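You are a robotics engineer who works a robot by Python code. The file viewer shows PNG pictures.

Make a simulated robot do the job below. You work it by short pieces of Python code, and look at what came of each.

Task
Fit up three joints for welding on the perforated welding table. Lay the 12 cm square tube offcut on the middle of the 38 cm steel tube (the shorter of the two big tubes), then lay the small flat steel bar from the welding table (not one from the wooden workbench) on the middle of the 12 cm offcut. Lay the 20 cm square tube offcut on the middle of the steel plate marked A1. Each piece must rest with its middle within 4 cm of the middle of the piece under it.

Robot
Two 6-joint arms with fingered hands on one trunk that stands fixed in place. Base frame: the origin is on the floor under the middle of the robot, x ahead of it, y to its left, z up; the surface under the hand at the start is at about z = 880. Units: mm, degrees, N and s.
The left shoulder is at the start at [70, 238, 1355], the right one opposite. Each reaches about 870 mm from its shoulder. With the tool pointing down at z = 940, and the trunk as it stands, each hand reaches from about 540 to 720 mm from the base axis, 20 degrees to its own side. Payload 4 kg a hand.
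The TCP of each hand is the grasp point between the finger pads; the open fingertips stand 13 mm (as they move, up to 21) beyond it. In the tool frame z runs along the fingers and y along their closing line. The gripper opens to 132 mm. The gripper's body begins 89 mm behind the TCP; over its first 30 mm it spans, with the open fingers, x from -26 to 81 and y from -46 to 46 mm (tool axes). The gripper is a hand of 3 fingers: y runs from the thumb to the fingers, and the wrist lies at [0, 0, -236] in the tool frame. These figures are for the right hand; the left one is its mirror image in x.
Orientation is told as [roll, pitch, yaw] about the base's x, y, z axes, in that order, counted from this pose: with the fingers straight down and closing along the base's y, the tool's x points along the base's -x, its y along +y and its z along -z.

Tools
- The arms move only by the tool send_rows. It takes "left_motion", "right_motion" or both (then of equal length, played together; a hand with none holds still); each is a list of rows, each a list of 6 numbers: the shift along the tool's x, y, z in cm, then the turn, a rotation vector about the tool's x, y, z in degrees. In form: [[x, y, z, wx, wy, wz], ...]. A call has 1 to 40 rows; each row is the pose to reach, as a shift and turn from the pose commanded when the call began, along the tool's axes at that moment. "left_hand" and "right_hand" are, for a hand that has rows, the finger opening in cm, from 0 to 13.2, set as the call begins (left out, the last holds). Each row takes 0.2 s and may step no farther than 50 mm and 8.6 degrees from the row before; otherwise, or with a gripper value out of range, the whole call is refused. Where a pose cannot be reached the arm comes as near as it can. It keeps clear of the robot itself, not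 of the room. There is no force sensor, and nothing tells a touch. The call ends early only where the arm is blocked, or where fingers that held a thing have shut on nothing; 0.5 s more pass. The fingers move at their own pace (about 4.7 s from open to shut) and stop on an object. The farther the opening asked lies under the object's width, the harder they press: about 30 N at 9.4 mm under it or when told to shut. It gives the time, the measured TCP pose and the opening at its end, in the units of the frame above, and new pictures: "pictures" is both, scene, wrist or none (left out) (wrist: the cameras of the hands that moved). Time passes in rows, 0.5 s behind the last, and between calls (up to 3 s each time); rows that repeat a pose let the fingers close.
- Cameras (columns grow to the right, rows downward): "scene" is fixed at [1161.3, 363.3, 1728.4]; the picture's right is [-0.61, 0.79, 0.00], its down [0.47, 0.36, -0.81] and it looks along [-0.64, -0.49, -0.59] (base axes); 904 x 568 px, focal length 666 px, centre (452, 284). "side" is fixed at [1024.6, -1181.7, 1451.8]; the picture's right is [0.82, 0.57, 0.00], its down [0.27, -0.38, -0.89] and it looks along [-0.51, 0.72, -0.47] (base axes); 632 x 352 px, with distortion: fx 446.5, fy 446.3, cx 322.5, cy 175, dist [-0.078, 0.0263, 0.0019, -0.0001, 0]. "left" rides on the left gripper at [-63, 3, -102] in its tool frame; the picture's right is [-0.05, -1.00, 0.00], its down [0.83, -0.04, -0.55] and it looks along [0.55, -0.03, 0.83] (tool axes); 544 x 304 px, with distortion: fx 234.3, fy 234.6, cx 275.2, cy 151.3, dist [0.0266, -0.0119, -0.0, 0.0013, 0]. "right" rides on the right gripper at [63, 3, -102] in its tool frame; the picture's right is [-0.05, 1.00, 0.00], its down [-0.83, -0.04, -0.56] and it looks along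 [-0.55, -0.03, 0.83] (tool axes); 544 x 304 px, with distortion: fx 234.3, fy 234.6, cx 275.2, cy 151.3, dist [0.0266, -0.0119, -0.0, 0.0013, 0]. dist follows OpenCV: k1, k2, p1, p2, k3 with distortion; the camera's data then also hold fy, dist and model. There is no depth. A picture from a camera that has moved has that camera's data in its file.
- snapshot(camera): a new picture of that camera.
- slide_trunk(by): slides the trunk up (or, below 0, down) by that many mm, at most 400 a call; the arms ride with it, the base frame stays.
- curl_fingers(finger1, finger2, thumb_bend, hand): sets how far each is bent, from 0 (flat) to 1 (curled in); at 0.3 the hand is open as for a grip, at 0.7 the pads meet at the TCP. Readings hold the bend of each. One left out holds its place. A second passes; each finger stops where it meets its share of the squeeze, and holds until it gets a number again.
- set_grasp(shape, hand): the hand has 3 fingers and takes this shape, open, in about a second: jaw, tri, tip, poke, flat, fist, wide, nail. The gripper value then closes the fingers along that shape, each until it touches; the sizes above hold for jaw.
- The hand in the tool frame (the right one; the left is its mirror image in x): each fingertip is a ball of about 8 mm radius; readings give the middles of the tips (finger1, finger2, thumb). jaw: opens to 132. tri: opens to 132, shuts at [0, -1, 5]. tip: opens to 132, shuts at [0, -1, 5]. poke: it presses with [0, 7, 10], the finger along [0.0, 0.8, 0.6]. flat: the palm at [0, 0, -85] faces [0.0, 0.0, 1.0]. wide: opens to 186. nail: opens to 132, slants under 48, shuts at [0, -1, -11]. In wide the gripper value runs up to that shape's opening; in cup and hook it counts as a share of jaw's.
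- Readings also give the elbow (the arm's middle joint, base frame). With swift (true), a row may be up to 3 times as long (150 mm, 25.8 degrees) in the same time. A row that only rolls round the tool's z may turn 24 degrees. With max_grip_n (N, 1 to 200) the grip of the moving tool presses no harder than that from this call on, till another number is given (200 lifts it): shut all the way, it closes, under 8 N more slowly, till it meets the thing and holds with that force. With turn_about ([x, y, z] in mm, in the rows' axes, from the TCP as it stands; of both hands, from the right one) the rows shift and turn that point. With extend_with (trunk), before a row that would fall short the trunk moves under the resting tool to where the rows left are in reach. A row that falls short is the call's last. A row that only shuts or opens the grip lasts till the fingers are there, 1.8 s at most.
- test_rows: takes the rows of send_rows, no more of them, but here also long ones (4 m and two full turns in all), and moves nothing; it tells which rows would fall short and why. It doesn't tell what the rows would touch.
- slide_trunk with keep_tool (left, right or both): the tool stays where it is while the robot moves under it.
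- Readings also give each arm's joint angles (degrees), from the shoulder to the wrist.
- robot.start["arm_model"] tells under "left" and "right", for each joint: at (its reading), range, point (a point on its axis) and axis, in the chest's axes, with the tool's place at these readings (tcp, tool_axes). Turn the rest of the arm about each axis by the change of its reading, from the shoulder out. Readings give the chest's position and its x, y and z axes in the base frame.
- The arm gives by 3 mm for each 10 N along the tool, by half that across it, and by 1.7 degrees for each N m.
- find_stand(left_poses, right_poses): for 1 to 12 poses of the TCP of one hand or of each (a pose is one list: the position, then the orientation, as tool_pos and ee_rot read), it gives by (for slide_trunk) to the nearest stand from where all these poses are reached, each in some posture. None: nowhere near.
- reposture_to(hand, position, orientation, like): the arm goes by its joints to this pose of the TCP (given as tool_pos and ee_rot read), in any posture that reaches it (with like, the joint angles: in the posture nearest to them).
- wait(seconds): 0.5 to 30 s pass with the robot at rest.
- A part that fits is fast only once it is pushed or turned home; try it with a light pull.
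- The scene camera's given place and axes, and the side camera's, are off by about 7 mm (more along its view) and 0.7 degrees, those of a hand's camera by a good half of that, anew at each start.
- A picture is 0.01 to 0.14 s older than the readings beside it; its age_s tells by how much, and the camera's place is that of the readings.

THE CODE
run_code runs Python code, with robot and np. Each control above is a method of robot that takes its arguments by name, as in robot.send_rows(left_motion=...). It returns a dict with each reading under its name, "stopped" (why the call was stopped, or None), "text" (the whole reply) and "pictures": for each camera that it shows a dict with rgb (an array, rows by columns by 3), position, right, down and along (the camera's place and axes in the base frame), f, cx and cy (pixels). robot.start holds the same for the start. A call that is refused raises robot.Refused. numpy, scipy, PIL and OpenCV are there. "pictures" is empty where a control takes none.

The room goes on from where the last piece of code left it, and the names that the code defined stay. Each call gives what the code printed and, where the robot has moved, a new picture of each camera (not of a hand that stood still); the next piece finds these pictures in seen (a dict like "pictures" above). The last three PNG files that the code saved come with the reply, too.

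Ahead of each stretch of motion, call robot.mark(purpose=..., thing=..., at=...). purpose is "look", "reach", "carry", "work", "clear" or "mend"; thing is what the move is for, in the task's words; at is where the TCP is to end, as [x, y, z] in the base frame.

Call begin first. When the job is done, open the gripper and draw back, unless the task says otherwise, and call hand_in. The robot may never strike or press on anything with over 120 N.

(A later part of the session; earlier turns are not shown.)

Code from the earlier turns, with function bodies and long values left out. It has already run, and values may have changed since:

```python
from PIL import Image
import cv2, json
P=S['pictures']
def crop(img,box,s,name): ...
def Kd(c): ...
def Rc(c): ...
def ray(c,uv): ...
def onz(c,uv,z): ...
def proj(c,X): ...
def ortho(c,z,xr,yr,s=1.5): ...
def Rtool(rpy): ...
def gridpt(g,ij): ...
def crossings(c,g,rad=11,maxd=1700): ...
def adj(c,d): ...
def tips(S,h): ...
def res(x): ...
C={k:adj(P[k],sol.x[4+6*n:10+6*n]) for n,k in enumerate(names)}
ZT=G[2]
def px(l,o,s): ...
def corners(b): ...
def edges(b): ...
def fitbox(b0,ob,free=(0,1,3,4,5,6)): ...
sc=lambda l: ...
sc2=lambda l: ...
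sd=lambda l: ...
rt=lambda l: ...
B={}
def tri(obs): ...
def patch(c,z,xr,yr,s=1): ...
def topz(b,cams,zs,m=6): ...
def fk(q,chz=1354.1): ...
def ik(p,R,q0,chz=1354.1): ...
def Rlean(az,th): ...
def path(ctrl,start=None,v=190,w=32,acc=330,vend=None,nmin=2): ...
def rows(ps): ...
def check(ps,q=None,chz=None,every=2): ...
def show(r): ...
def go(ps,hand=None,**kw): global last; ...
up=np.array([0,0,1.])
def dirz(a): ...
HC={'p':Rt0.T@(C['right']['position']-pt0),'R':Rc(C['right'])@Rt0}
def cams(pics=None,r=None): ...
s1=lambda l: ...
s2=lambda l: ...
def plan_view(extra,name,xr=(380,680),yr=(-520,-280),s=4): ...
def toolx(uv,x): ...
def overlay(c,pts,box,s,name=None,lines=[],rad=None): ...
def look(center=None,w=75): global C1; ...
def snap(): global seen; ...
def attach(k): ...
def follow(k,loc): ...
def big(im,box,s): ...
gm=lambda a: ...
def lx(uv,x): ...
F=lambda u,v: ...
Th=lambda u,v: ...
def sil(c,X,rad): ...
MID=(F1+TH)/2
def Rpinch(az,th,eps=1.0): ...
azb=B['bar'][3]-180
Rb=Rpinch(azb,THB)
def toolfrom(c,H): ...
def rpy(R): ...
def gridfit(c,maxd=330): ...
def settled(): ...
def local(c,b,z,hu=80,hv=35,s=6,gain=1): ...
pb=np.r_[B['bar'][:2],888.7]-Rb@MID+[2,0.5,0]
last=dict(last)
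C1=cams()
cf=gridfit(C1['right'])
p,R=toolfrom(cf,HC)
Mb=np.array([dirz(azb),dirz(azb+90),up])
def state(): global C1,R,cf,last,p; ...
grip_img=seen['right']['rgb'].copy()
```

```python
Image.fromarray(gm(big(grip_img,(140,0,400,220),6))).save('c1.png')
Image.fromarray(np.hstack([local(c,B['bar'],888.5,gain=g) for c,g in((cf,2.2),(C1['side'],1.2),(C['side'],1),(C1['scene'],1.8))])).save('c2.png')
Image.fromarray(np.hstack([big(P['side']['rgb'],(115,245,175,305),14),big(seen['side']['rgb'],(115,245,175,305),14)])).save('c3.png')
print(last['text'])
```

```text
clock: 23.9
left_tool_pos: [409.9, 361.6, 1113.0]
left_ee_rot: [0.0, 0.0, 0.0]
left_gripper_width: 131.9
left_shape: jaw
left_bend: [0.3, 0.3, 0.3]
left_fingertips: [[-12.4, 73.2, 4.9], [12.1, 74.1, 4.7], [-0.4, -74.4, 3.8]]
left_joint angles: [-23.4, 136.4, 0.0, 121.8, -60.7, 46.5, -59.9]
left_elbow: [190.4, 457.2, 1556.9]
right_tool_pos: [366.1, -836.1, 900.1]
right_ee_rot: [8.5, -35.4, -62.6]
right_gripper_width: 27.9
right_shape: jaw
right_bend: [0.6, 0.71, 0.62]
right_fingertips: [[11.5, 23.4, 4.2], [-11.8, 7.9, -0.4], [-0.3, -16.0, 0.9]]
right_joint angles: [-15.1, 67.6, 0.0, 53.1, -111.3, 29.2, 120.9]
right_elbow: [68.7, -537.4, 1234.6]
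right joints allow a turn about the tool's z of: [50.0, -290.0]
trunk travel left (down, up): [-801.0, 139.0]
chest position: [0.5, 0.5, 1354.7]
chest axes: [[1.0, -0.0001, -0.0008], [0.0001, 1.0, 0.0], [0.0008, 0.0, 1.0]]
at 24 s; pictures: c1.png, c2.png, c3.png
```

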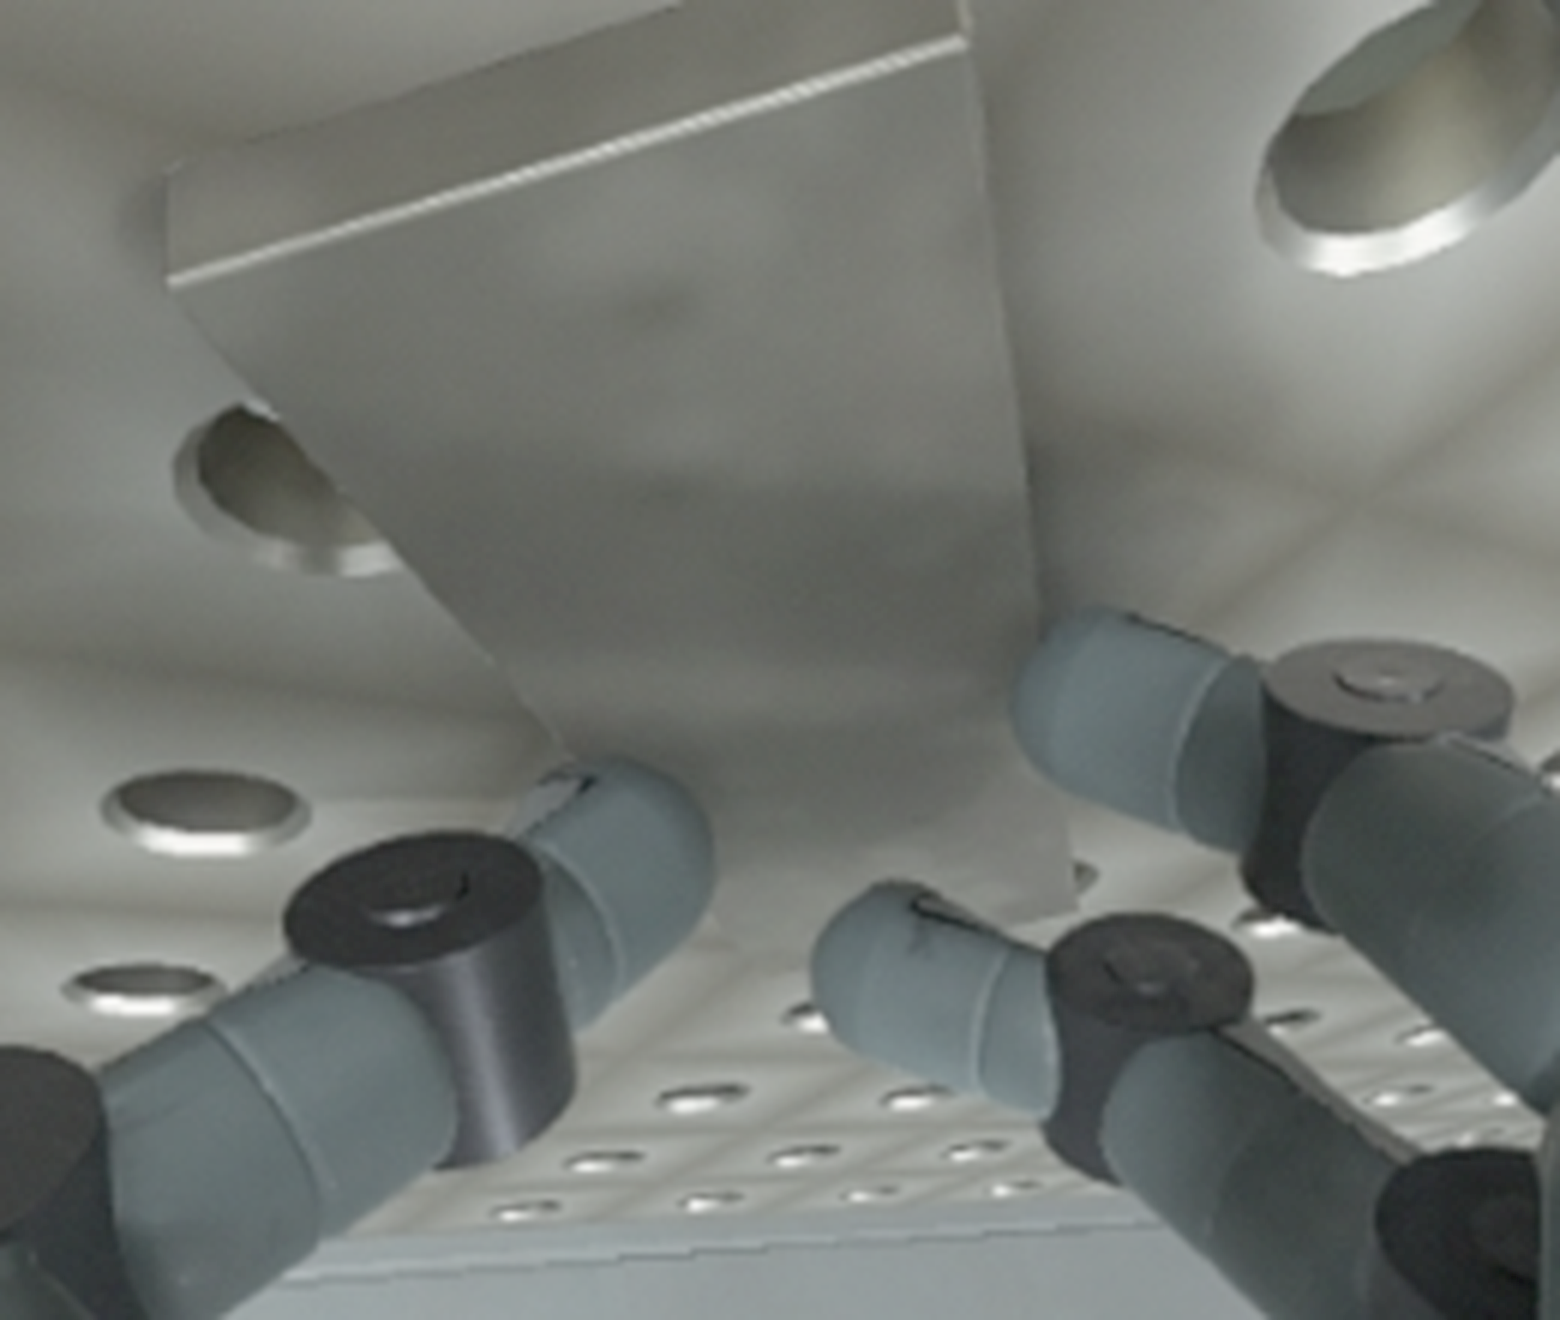

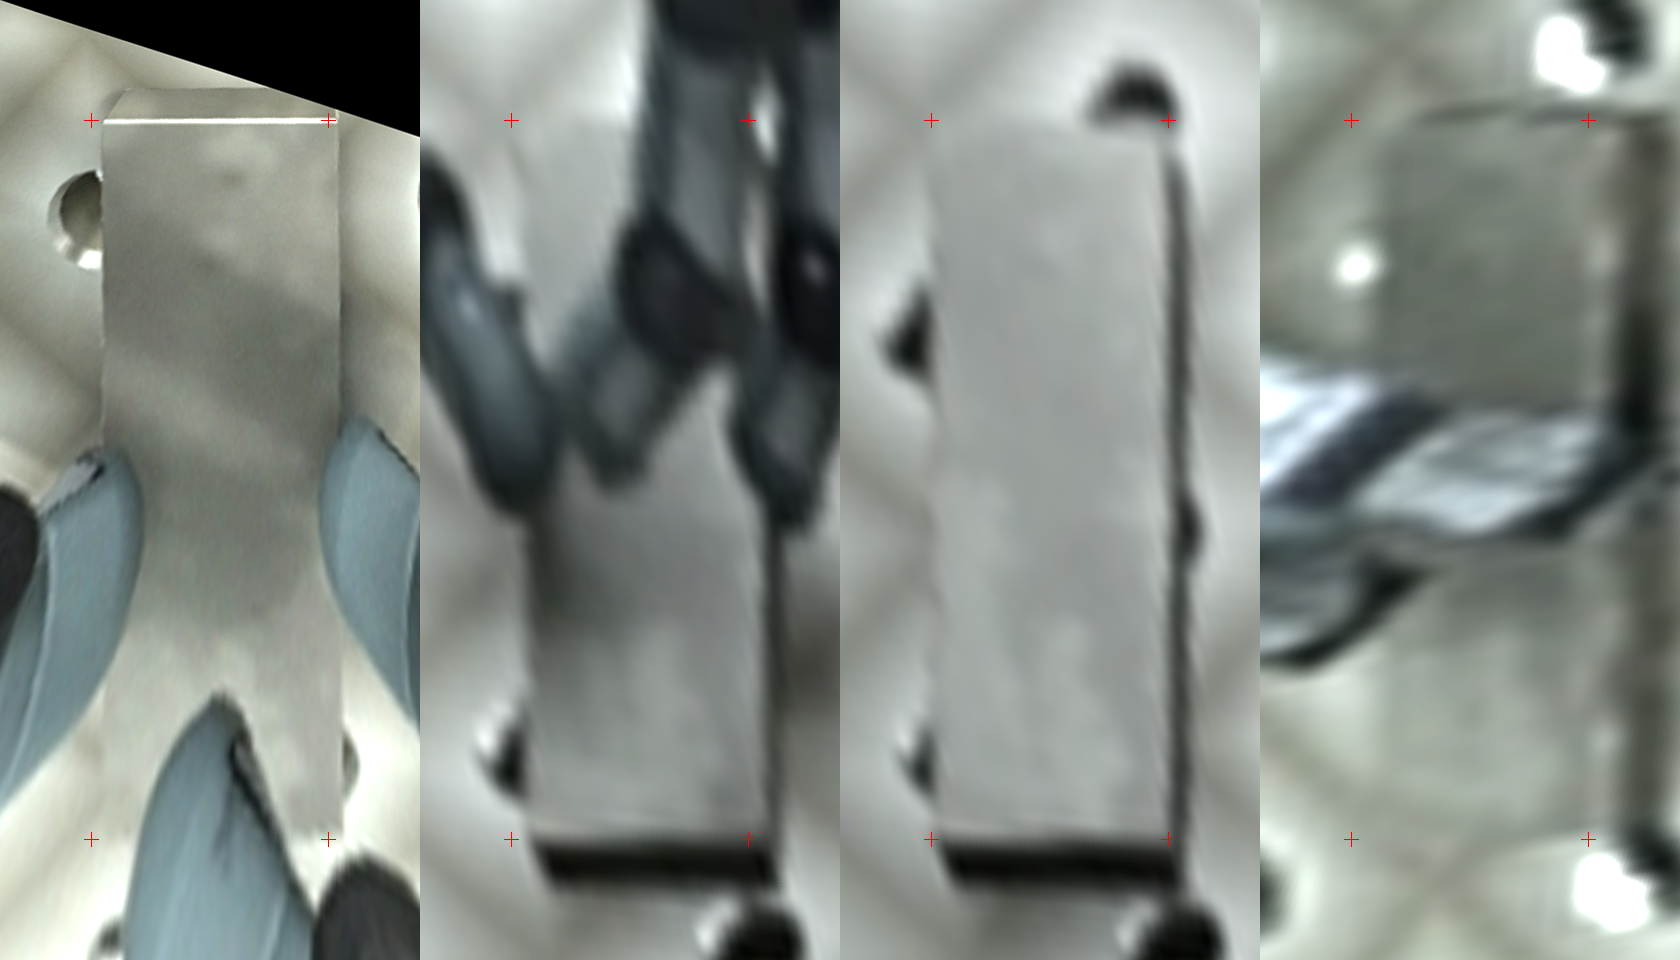

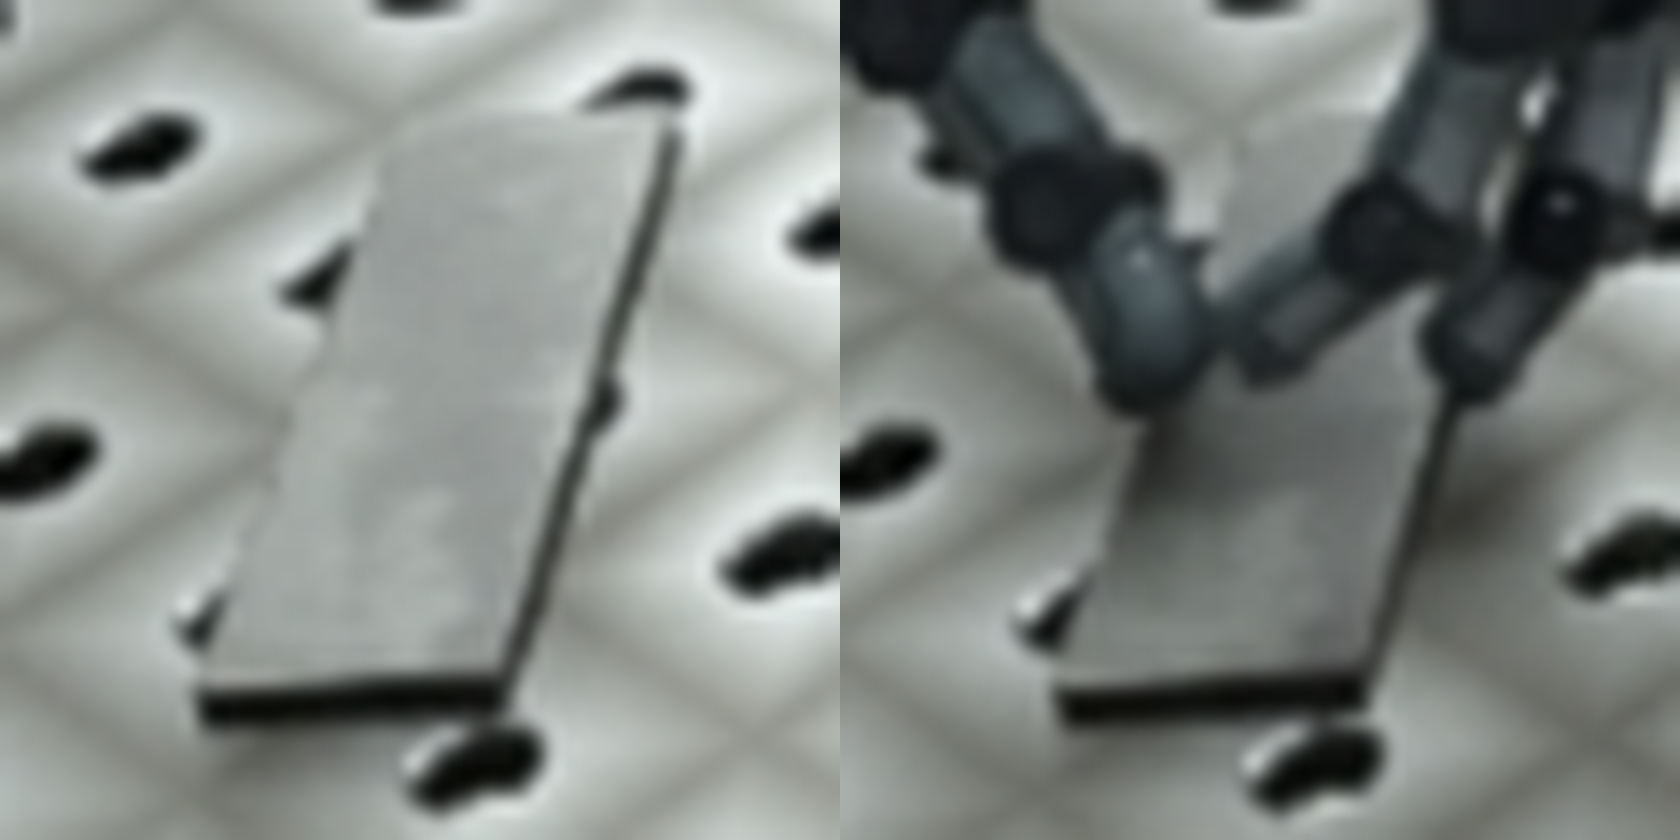

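```python
h6=lambda u,v:px([(u,v)],(140,0),6); s14=lambda u,v:px([(u-840,v)],(115,245),14)
for nm,a,b in(('f1',(1102,705),(1473,345)),('f2',(893,968),(1270,328)),('th',(622,858),(1150,340))):
    X=tri([(cf,h6(*a)),(C1['side'],s14(*b))]); print(nm,Mb@(X-np.r_[B['bar'][:2],0]),'tool(by grid)',R.T@(X-p),(proj(cf,X)-h6(*a))*6,(proj(C1['side'],X)-s14(*b))*14)
print(Mb@(cf['position']-np.r_[B['bar'][:2],0]))
X=onz(cf,h6(170,287),888.5)[0]; d=ray(cf,h6(168,168))[0]; print('bar bottom z',cf['position'][2]+d[2]*((X-cf['position'])@dirz(azb))/(d@dirz(azb)))
Ls=sum([sil(C1['side'],X,8) for X in tips(last,'right')],[]); Ls2=sum([sil(C1['scene'],X,8) for X in tips(last,'right')],[])
Image.fromarray(np.hstack([overlay(C1['side'],[],(115,245,175,305),14,None,Ls),overlay(C1['scene'],[],(240,195,300,255),14,None,Ls2)])).save('c1.png')
```

```text
f1 [ -0.55  25.54 891.72] tool(by grid) [10.58 25.27  4.48] [[ 2.22 -1.11]] [[-1.49  0.05]]
f2 [ 11.39   3.59 906.38] tool(by grid) [-11.78   7.46  -0.21] [[ 0.44 -0.3 ]] [[-0.36 -0.08]]
th [ -0.56 -16.82 896.03] tool(by grid) [ -0.44 -15.71   1.  ] [[-4.23  3.29]] [[3.22 1.17]]
[-106.36   15.87  944.52]
bar bottom z 880.7709957656222
at 24 s; pictures: c1.png
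```

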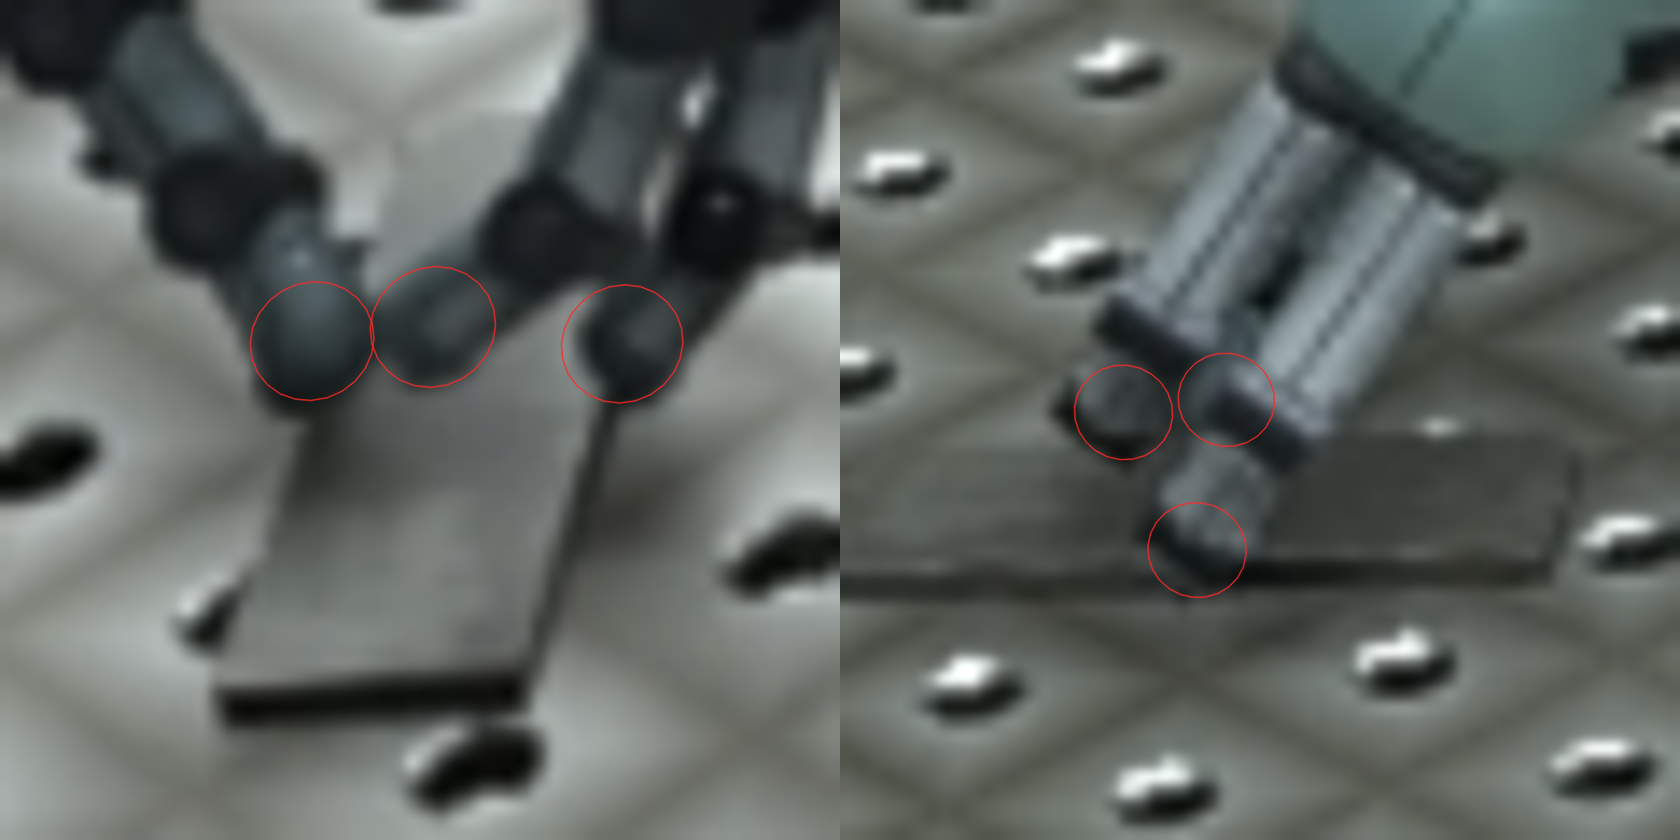

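```python
robot.mark(purpose="mend",thing="small flat steel bar",at=(pb+9*up).round(1).tolist())
r=go([(pb+6*up,Rb),(pb+9*up,Rb)],hand=4.5,max_grip_n=14)
state()
Image.fromarray(gm(big(seen['right']['rgb'],(140,0,400,220),6))).save('c1.png')
Image.fromarray(np.hstack([local(c,B['bar'],888.5,gain=g) for c,g in((cf,2.2),(C1['side'],1.2),(C1['scene'],1.8))])).save('c2.png')
```

```text
stopped None clock 24.8 chest z 1354.4
tool_pos [367.0, -836.0, 903.9]
ee_rot [8.5, -35.3, -62.7]
gripper_width 46.2
bend [0.56, 0.57, 0.56]
fingertips [[11.8, 31.0, 5.0], [-12.6, 29.6, 5.1], [-0.3, -32.1, 3.5]]
joint angles [-17.3, 69.2, 0.0, 54.6, -110.3, 28.9, 122.7]
elbow [64.5, -536.7, 1238.9]
err [-1.   -0.27 -0.96] [-0.12  0.02 -0.19]
settled [ 367.09 -833.73  904.24] [  8.44 -35.46 -62.48] err [-0.91  2.   -0.61]
14 crossings; corr [-1.22 -1.9  -0.15  0.01  0.02 -0.06] res 0.10134503703019959
by grid [ 365.76 -835.68  904.06] [  8.42 -35.44 -62.53]
[[  0.28  32.19 896.88]
 [ 19.37  25.9  910.78]
 [ -1.29 -32.06 897.58]]
at 25 s; pictures: scene, right, side, c1.png, c2.png
```

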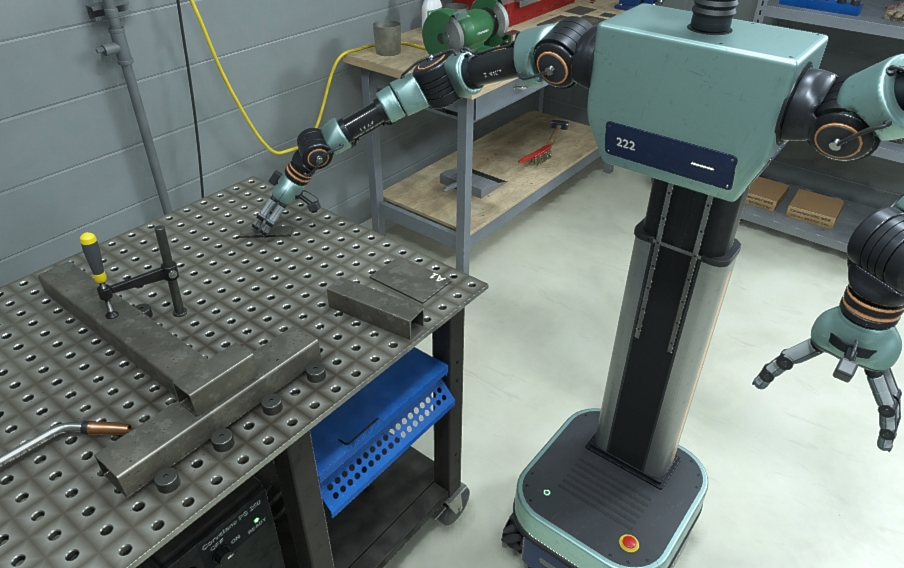

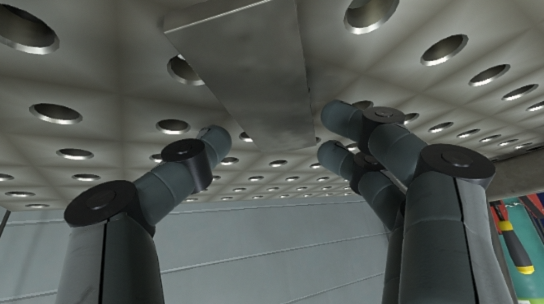

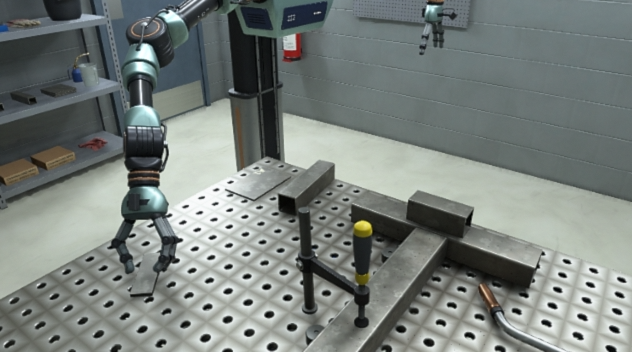

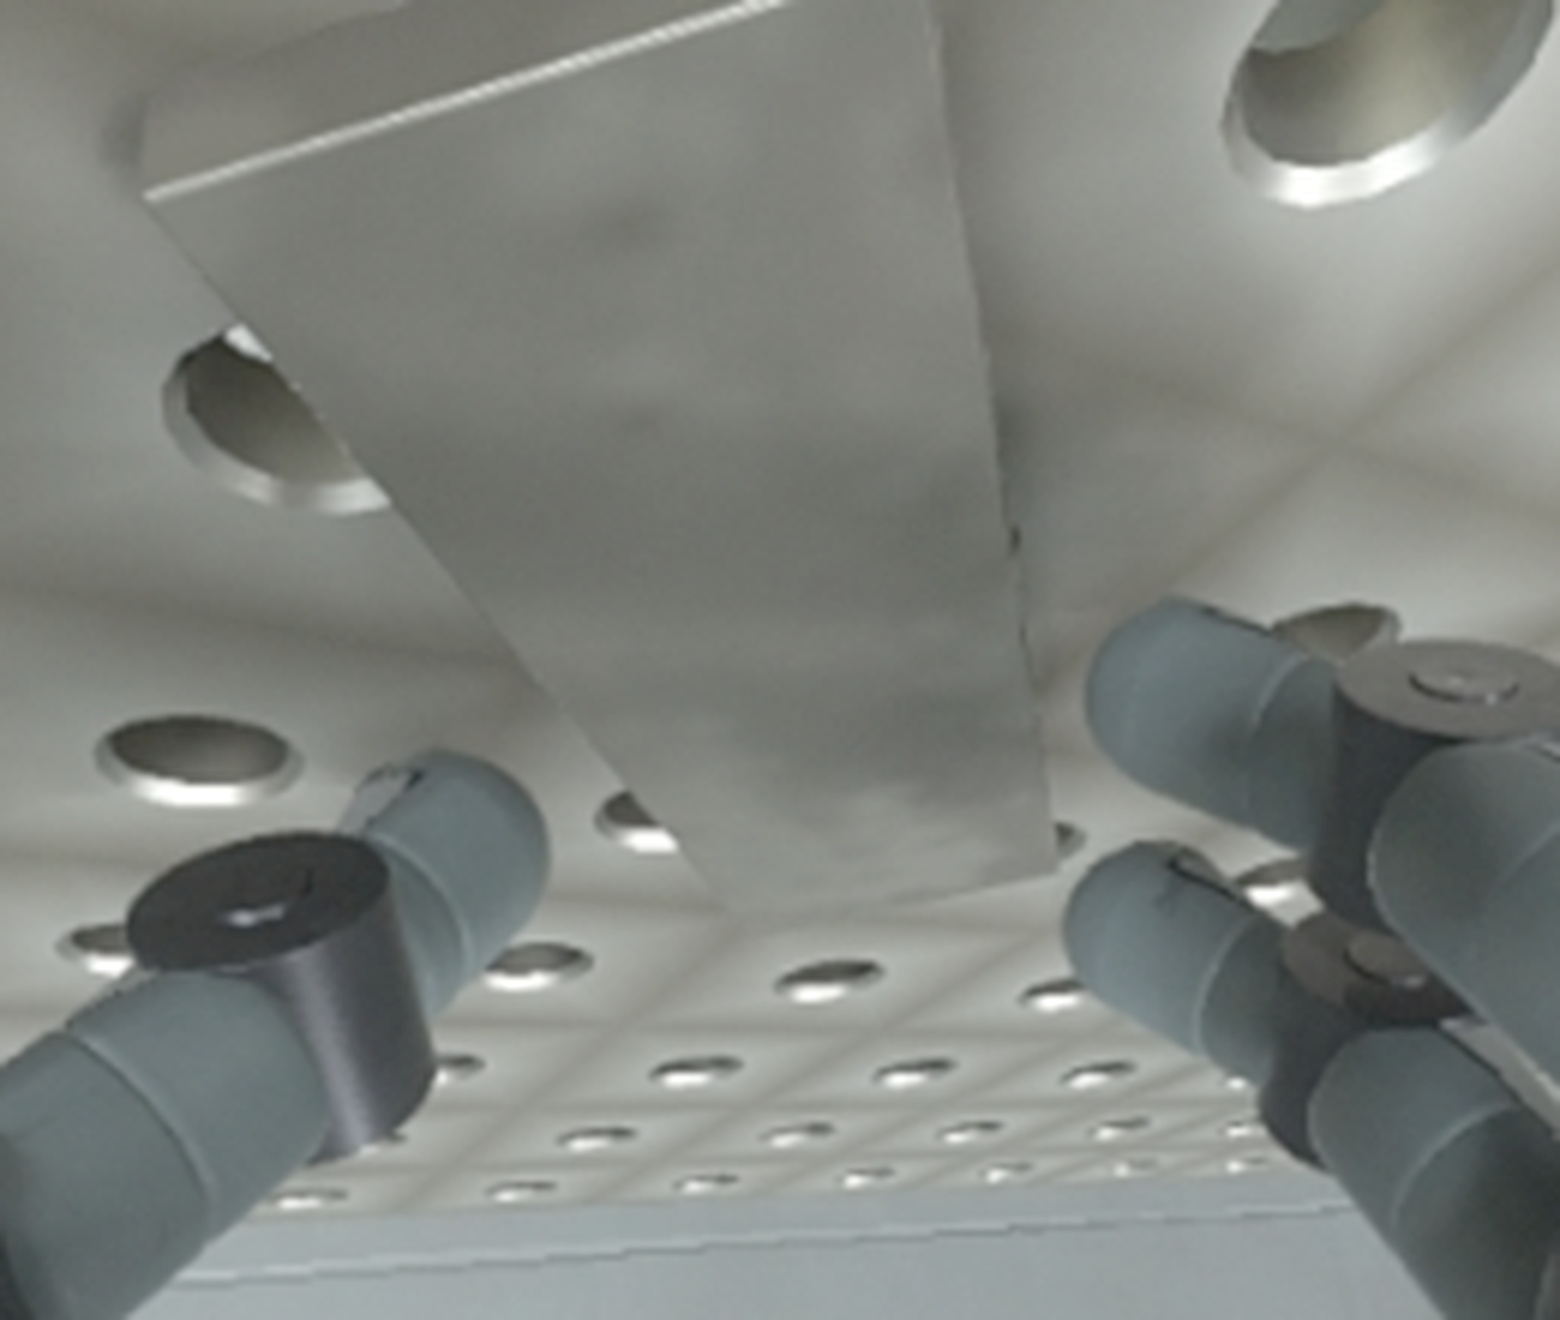

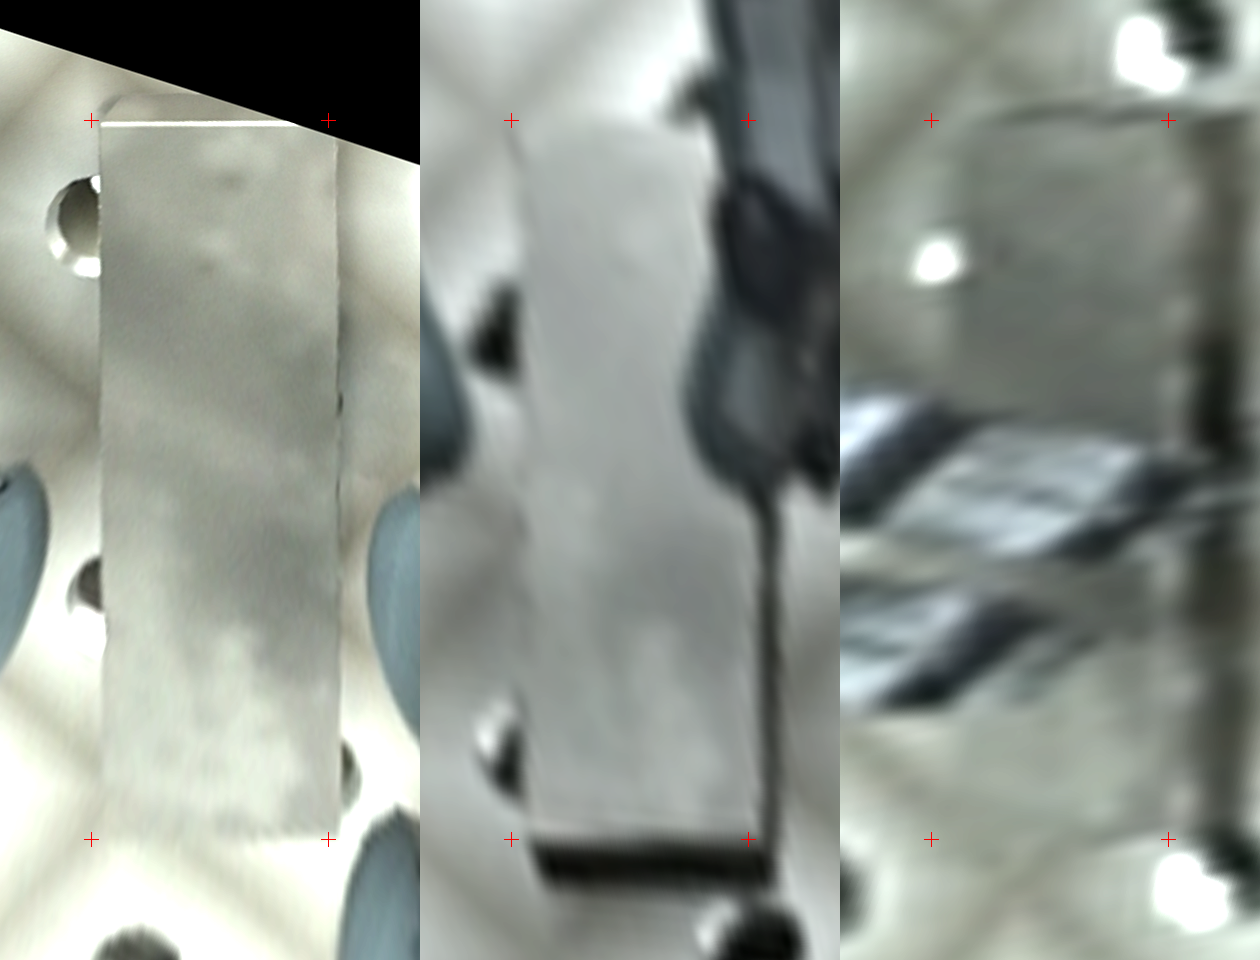

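```python
B['bar'][:2]+=1.7*dirz(azb+90)[:2]; B['bar'][[2,6]]=ZT,7.8
pb=pb+1.7*dirz(azb+90)+0.6*dirz(azb)-3.5*up
robot.mark(purpose="mend",thing="small flat steel bar",at=pb.round(1).tolist())
r=go(path([(pb+6*up,Rb),(pb,Rb)],v=25,acc=100,vend=20),hand=4.2)
state()
Image.fromarray(gm(big(seen['right']['rgb'],(140,0,400,220),6))).save('c1.png')
def silpic(name):
    Ls=sum([sil(C1['side'],X,8) for X in tips(last,'right')],[]); Ls2=sum([sil(C1['scene'],X,8) for X in tips(last,'right')],[])
    Image.fromarray(np.hstack([overlay(C1['side'],[],(115,245,175,305),14,None,Ls),overlay(C1['scene'],[],(236,195,296,255),14,None,Ls2)])).save(name)
silpic('c2.png')
```

```text
stopped None clock 26.0 chest z 1355.1
tool_pos [368.4, -835.4, 898.0]
ee_rot [7.9, -35.8, -62.2]
gripper_width 43.0
bend [0.57, 0.57, 0.57]
fingertips [[12.1, 29.2, 5.5], [-13.0, 29.1, 5.0], [0.0, -30.0, 3.4]]
joint angles [-14.0, 66.9, 0.0, 52.9, -113.2, 29.6, 121.2]
elbow [71.9, -534.0, 1226.9]
err [-1.27 -0.36  5.64] [-0.79  0.22 -0.04]
settled [ 369.05 -833.71  898.45] [  7.82 -35.77 -62.  ] err [-0.62  1.33  6.09]
14 crossings; corr [-1.19 -0.82 -1.15 -0.06 -0.09 -0.06] res 0.10615398504867812
by grid [ 367.84 -834.64  897.49] [  7.87 -35.87 -62.09]
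[[  0.63  30.94 889.23]
 [ 20.07  25.98 904.32]
 [ -0.54 -29.46 891.43]]
at 26 s; pictures: scene, right, side, c1.png, c2.png
```

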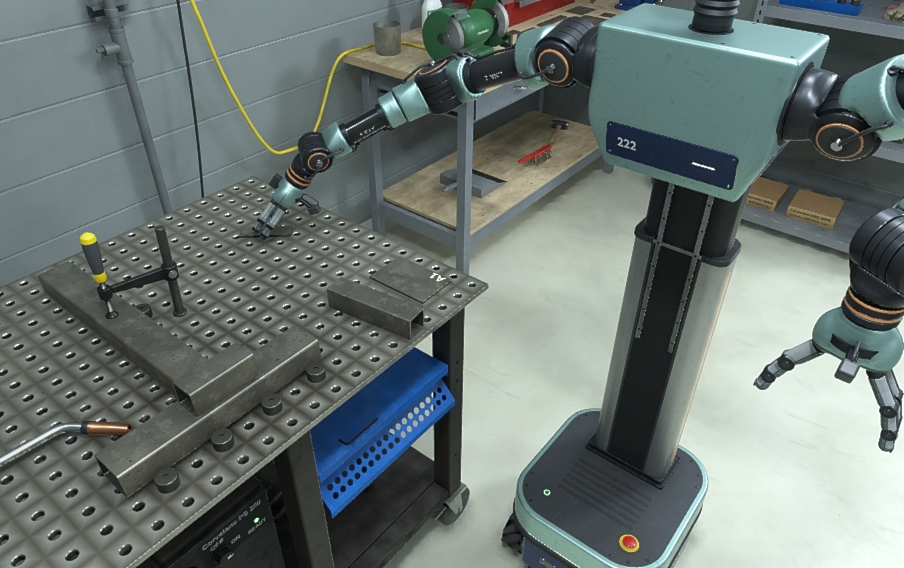

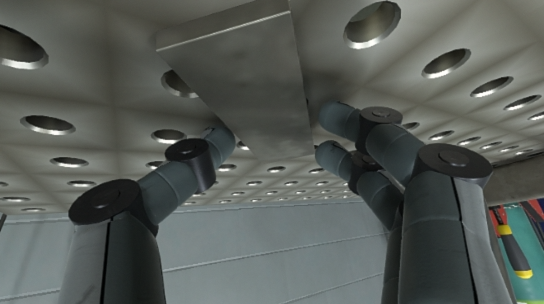

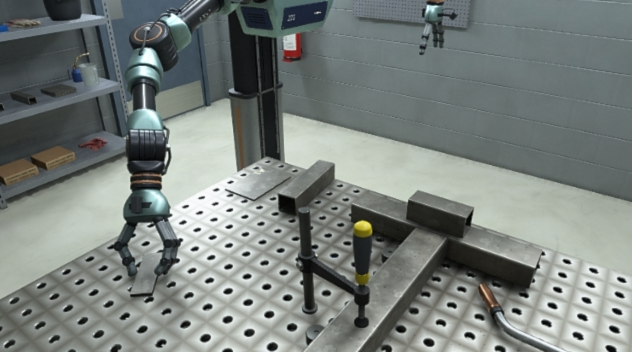

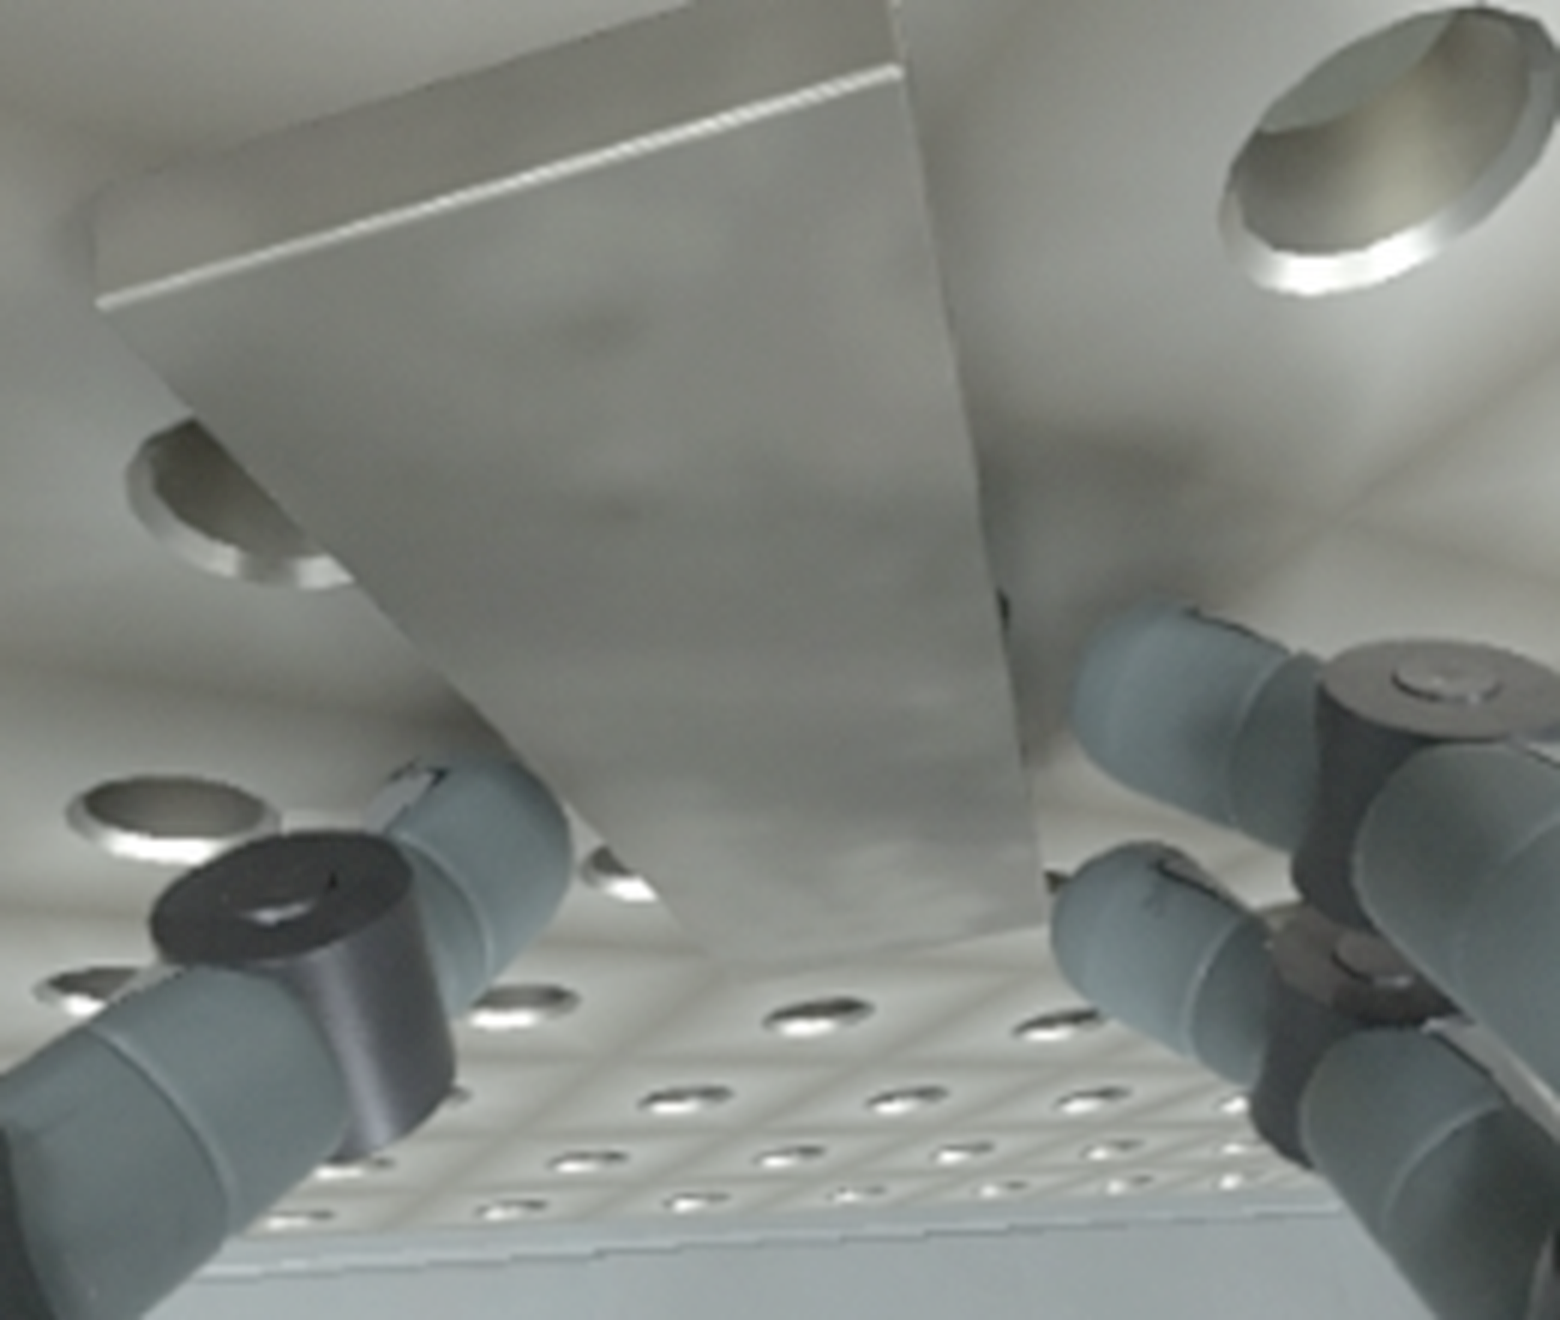

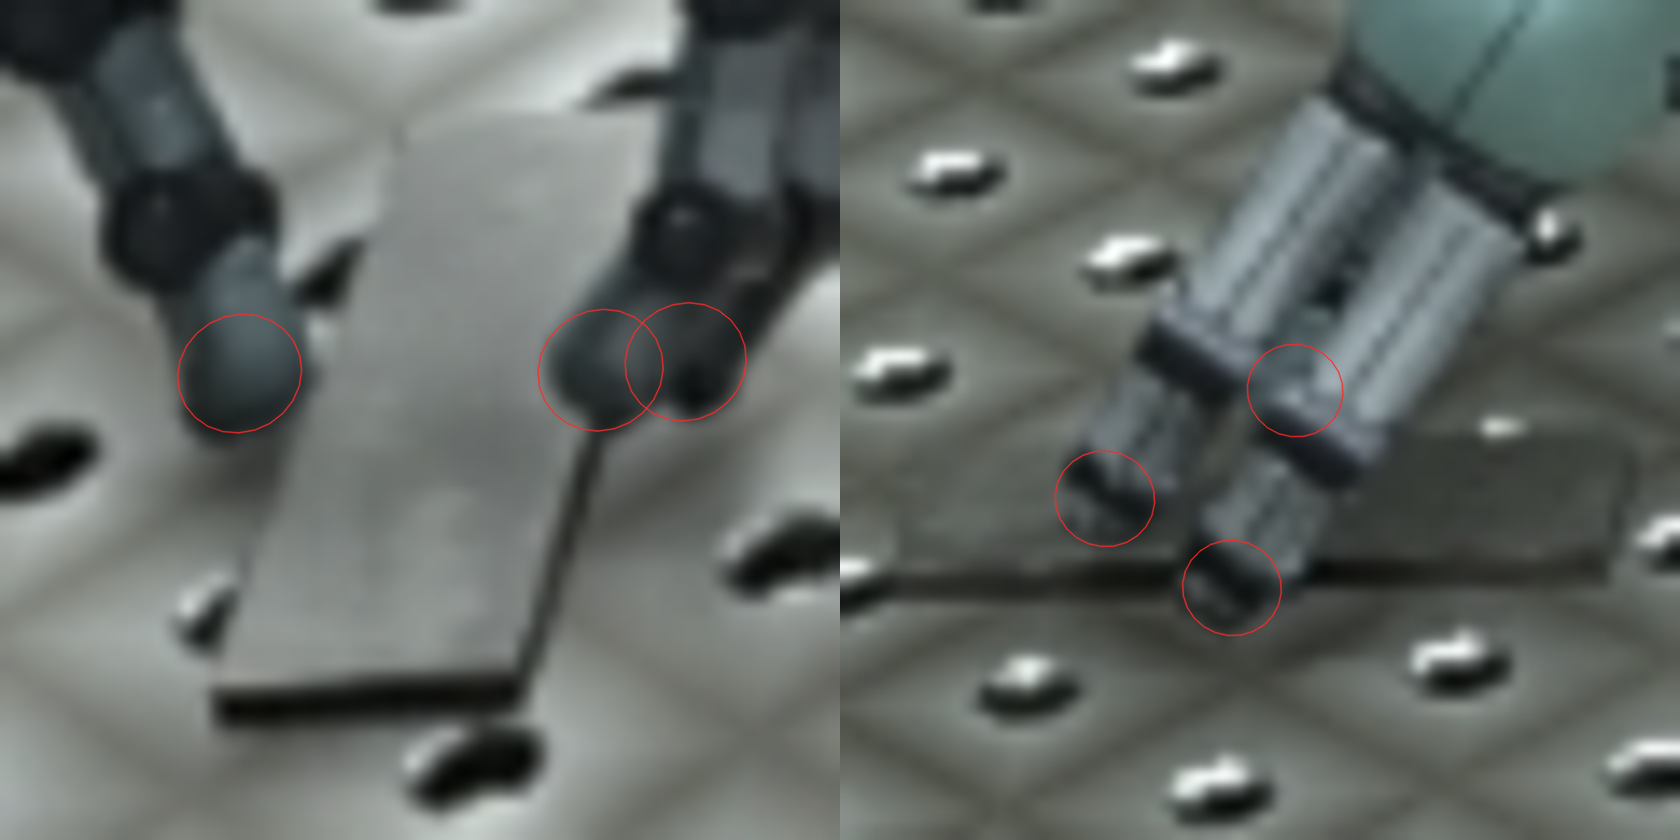

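```python
r=robot.curl_fingers(finger1=0.7,hand='right'); last=r; show(r)
state()
Image.fromarray(gm(big(seen['right']['rgb'],(140,0,400,220),6))).save('c1.png'); silpic('c2.png'); grip_img=seen['right']['rgb'].copy()
Image.fromarray(np.hstack([local(c,B['bar'],888.5,gain=g) for c,g in((cf,2.2),(C1['side'],1.2),(C1['scene'],1.8))])).save('c3.png')
```

```text
stopped None clock 27.3 chest z 1354.8
tool_pos [371.1, -832.2, 900.2]
ee_rot [9.4, -35.6, -62.9]
gripper_width 42.3
bend [0.59, 0.57, 0.57]
fingertips [[12.1, 24.9, 6.6], [-13.0, 29.1, 5.0], [-0.4, -30.8, 4.5]]
joint angles [-14.3, 67.2, 0.0, 52.8, -110.4, 29.2, 119.7]
elbow [66.0, -532.0, 1223.8]
err [1.43 2.84 7.84] [-0.05 -0.77  0.13]
settled [ 370.96 -830.98  899.51] [  9.31 -35.41 -62.74] err [1.28 4.06 7.16]
14 crossings; corr [-1.44 -0.71 -0.4  -0.14 -0.03 -0.05] res 0.08959578197244866
by grid [ 369.46 -831.86  899.37] [  9.27 -35.55 -62.77]
[[ -0.45  29.97 890.3 ]
 [ 19.02  28.94 906.72]
 [ -0.62 -27.13 891.95]]
at 27 s; pictures: scene, side, c1.png, c2.png, c3.png
```

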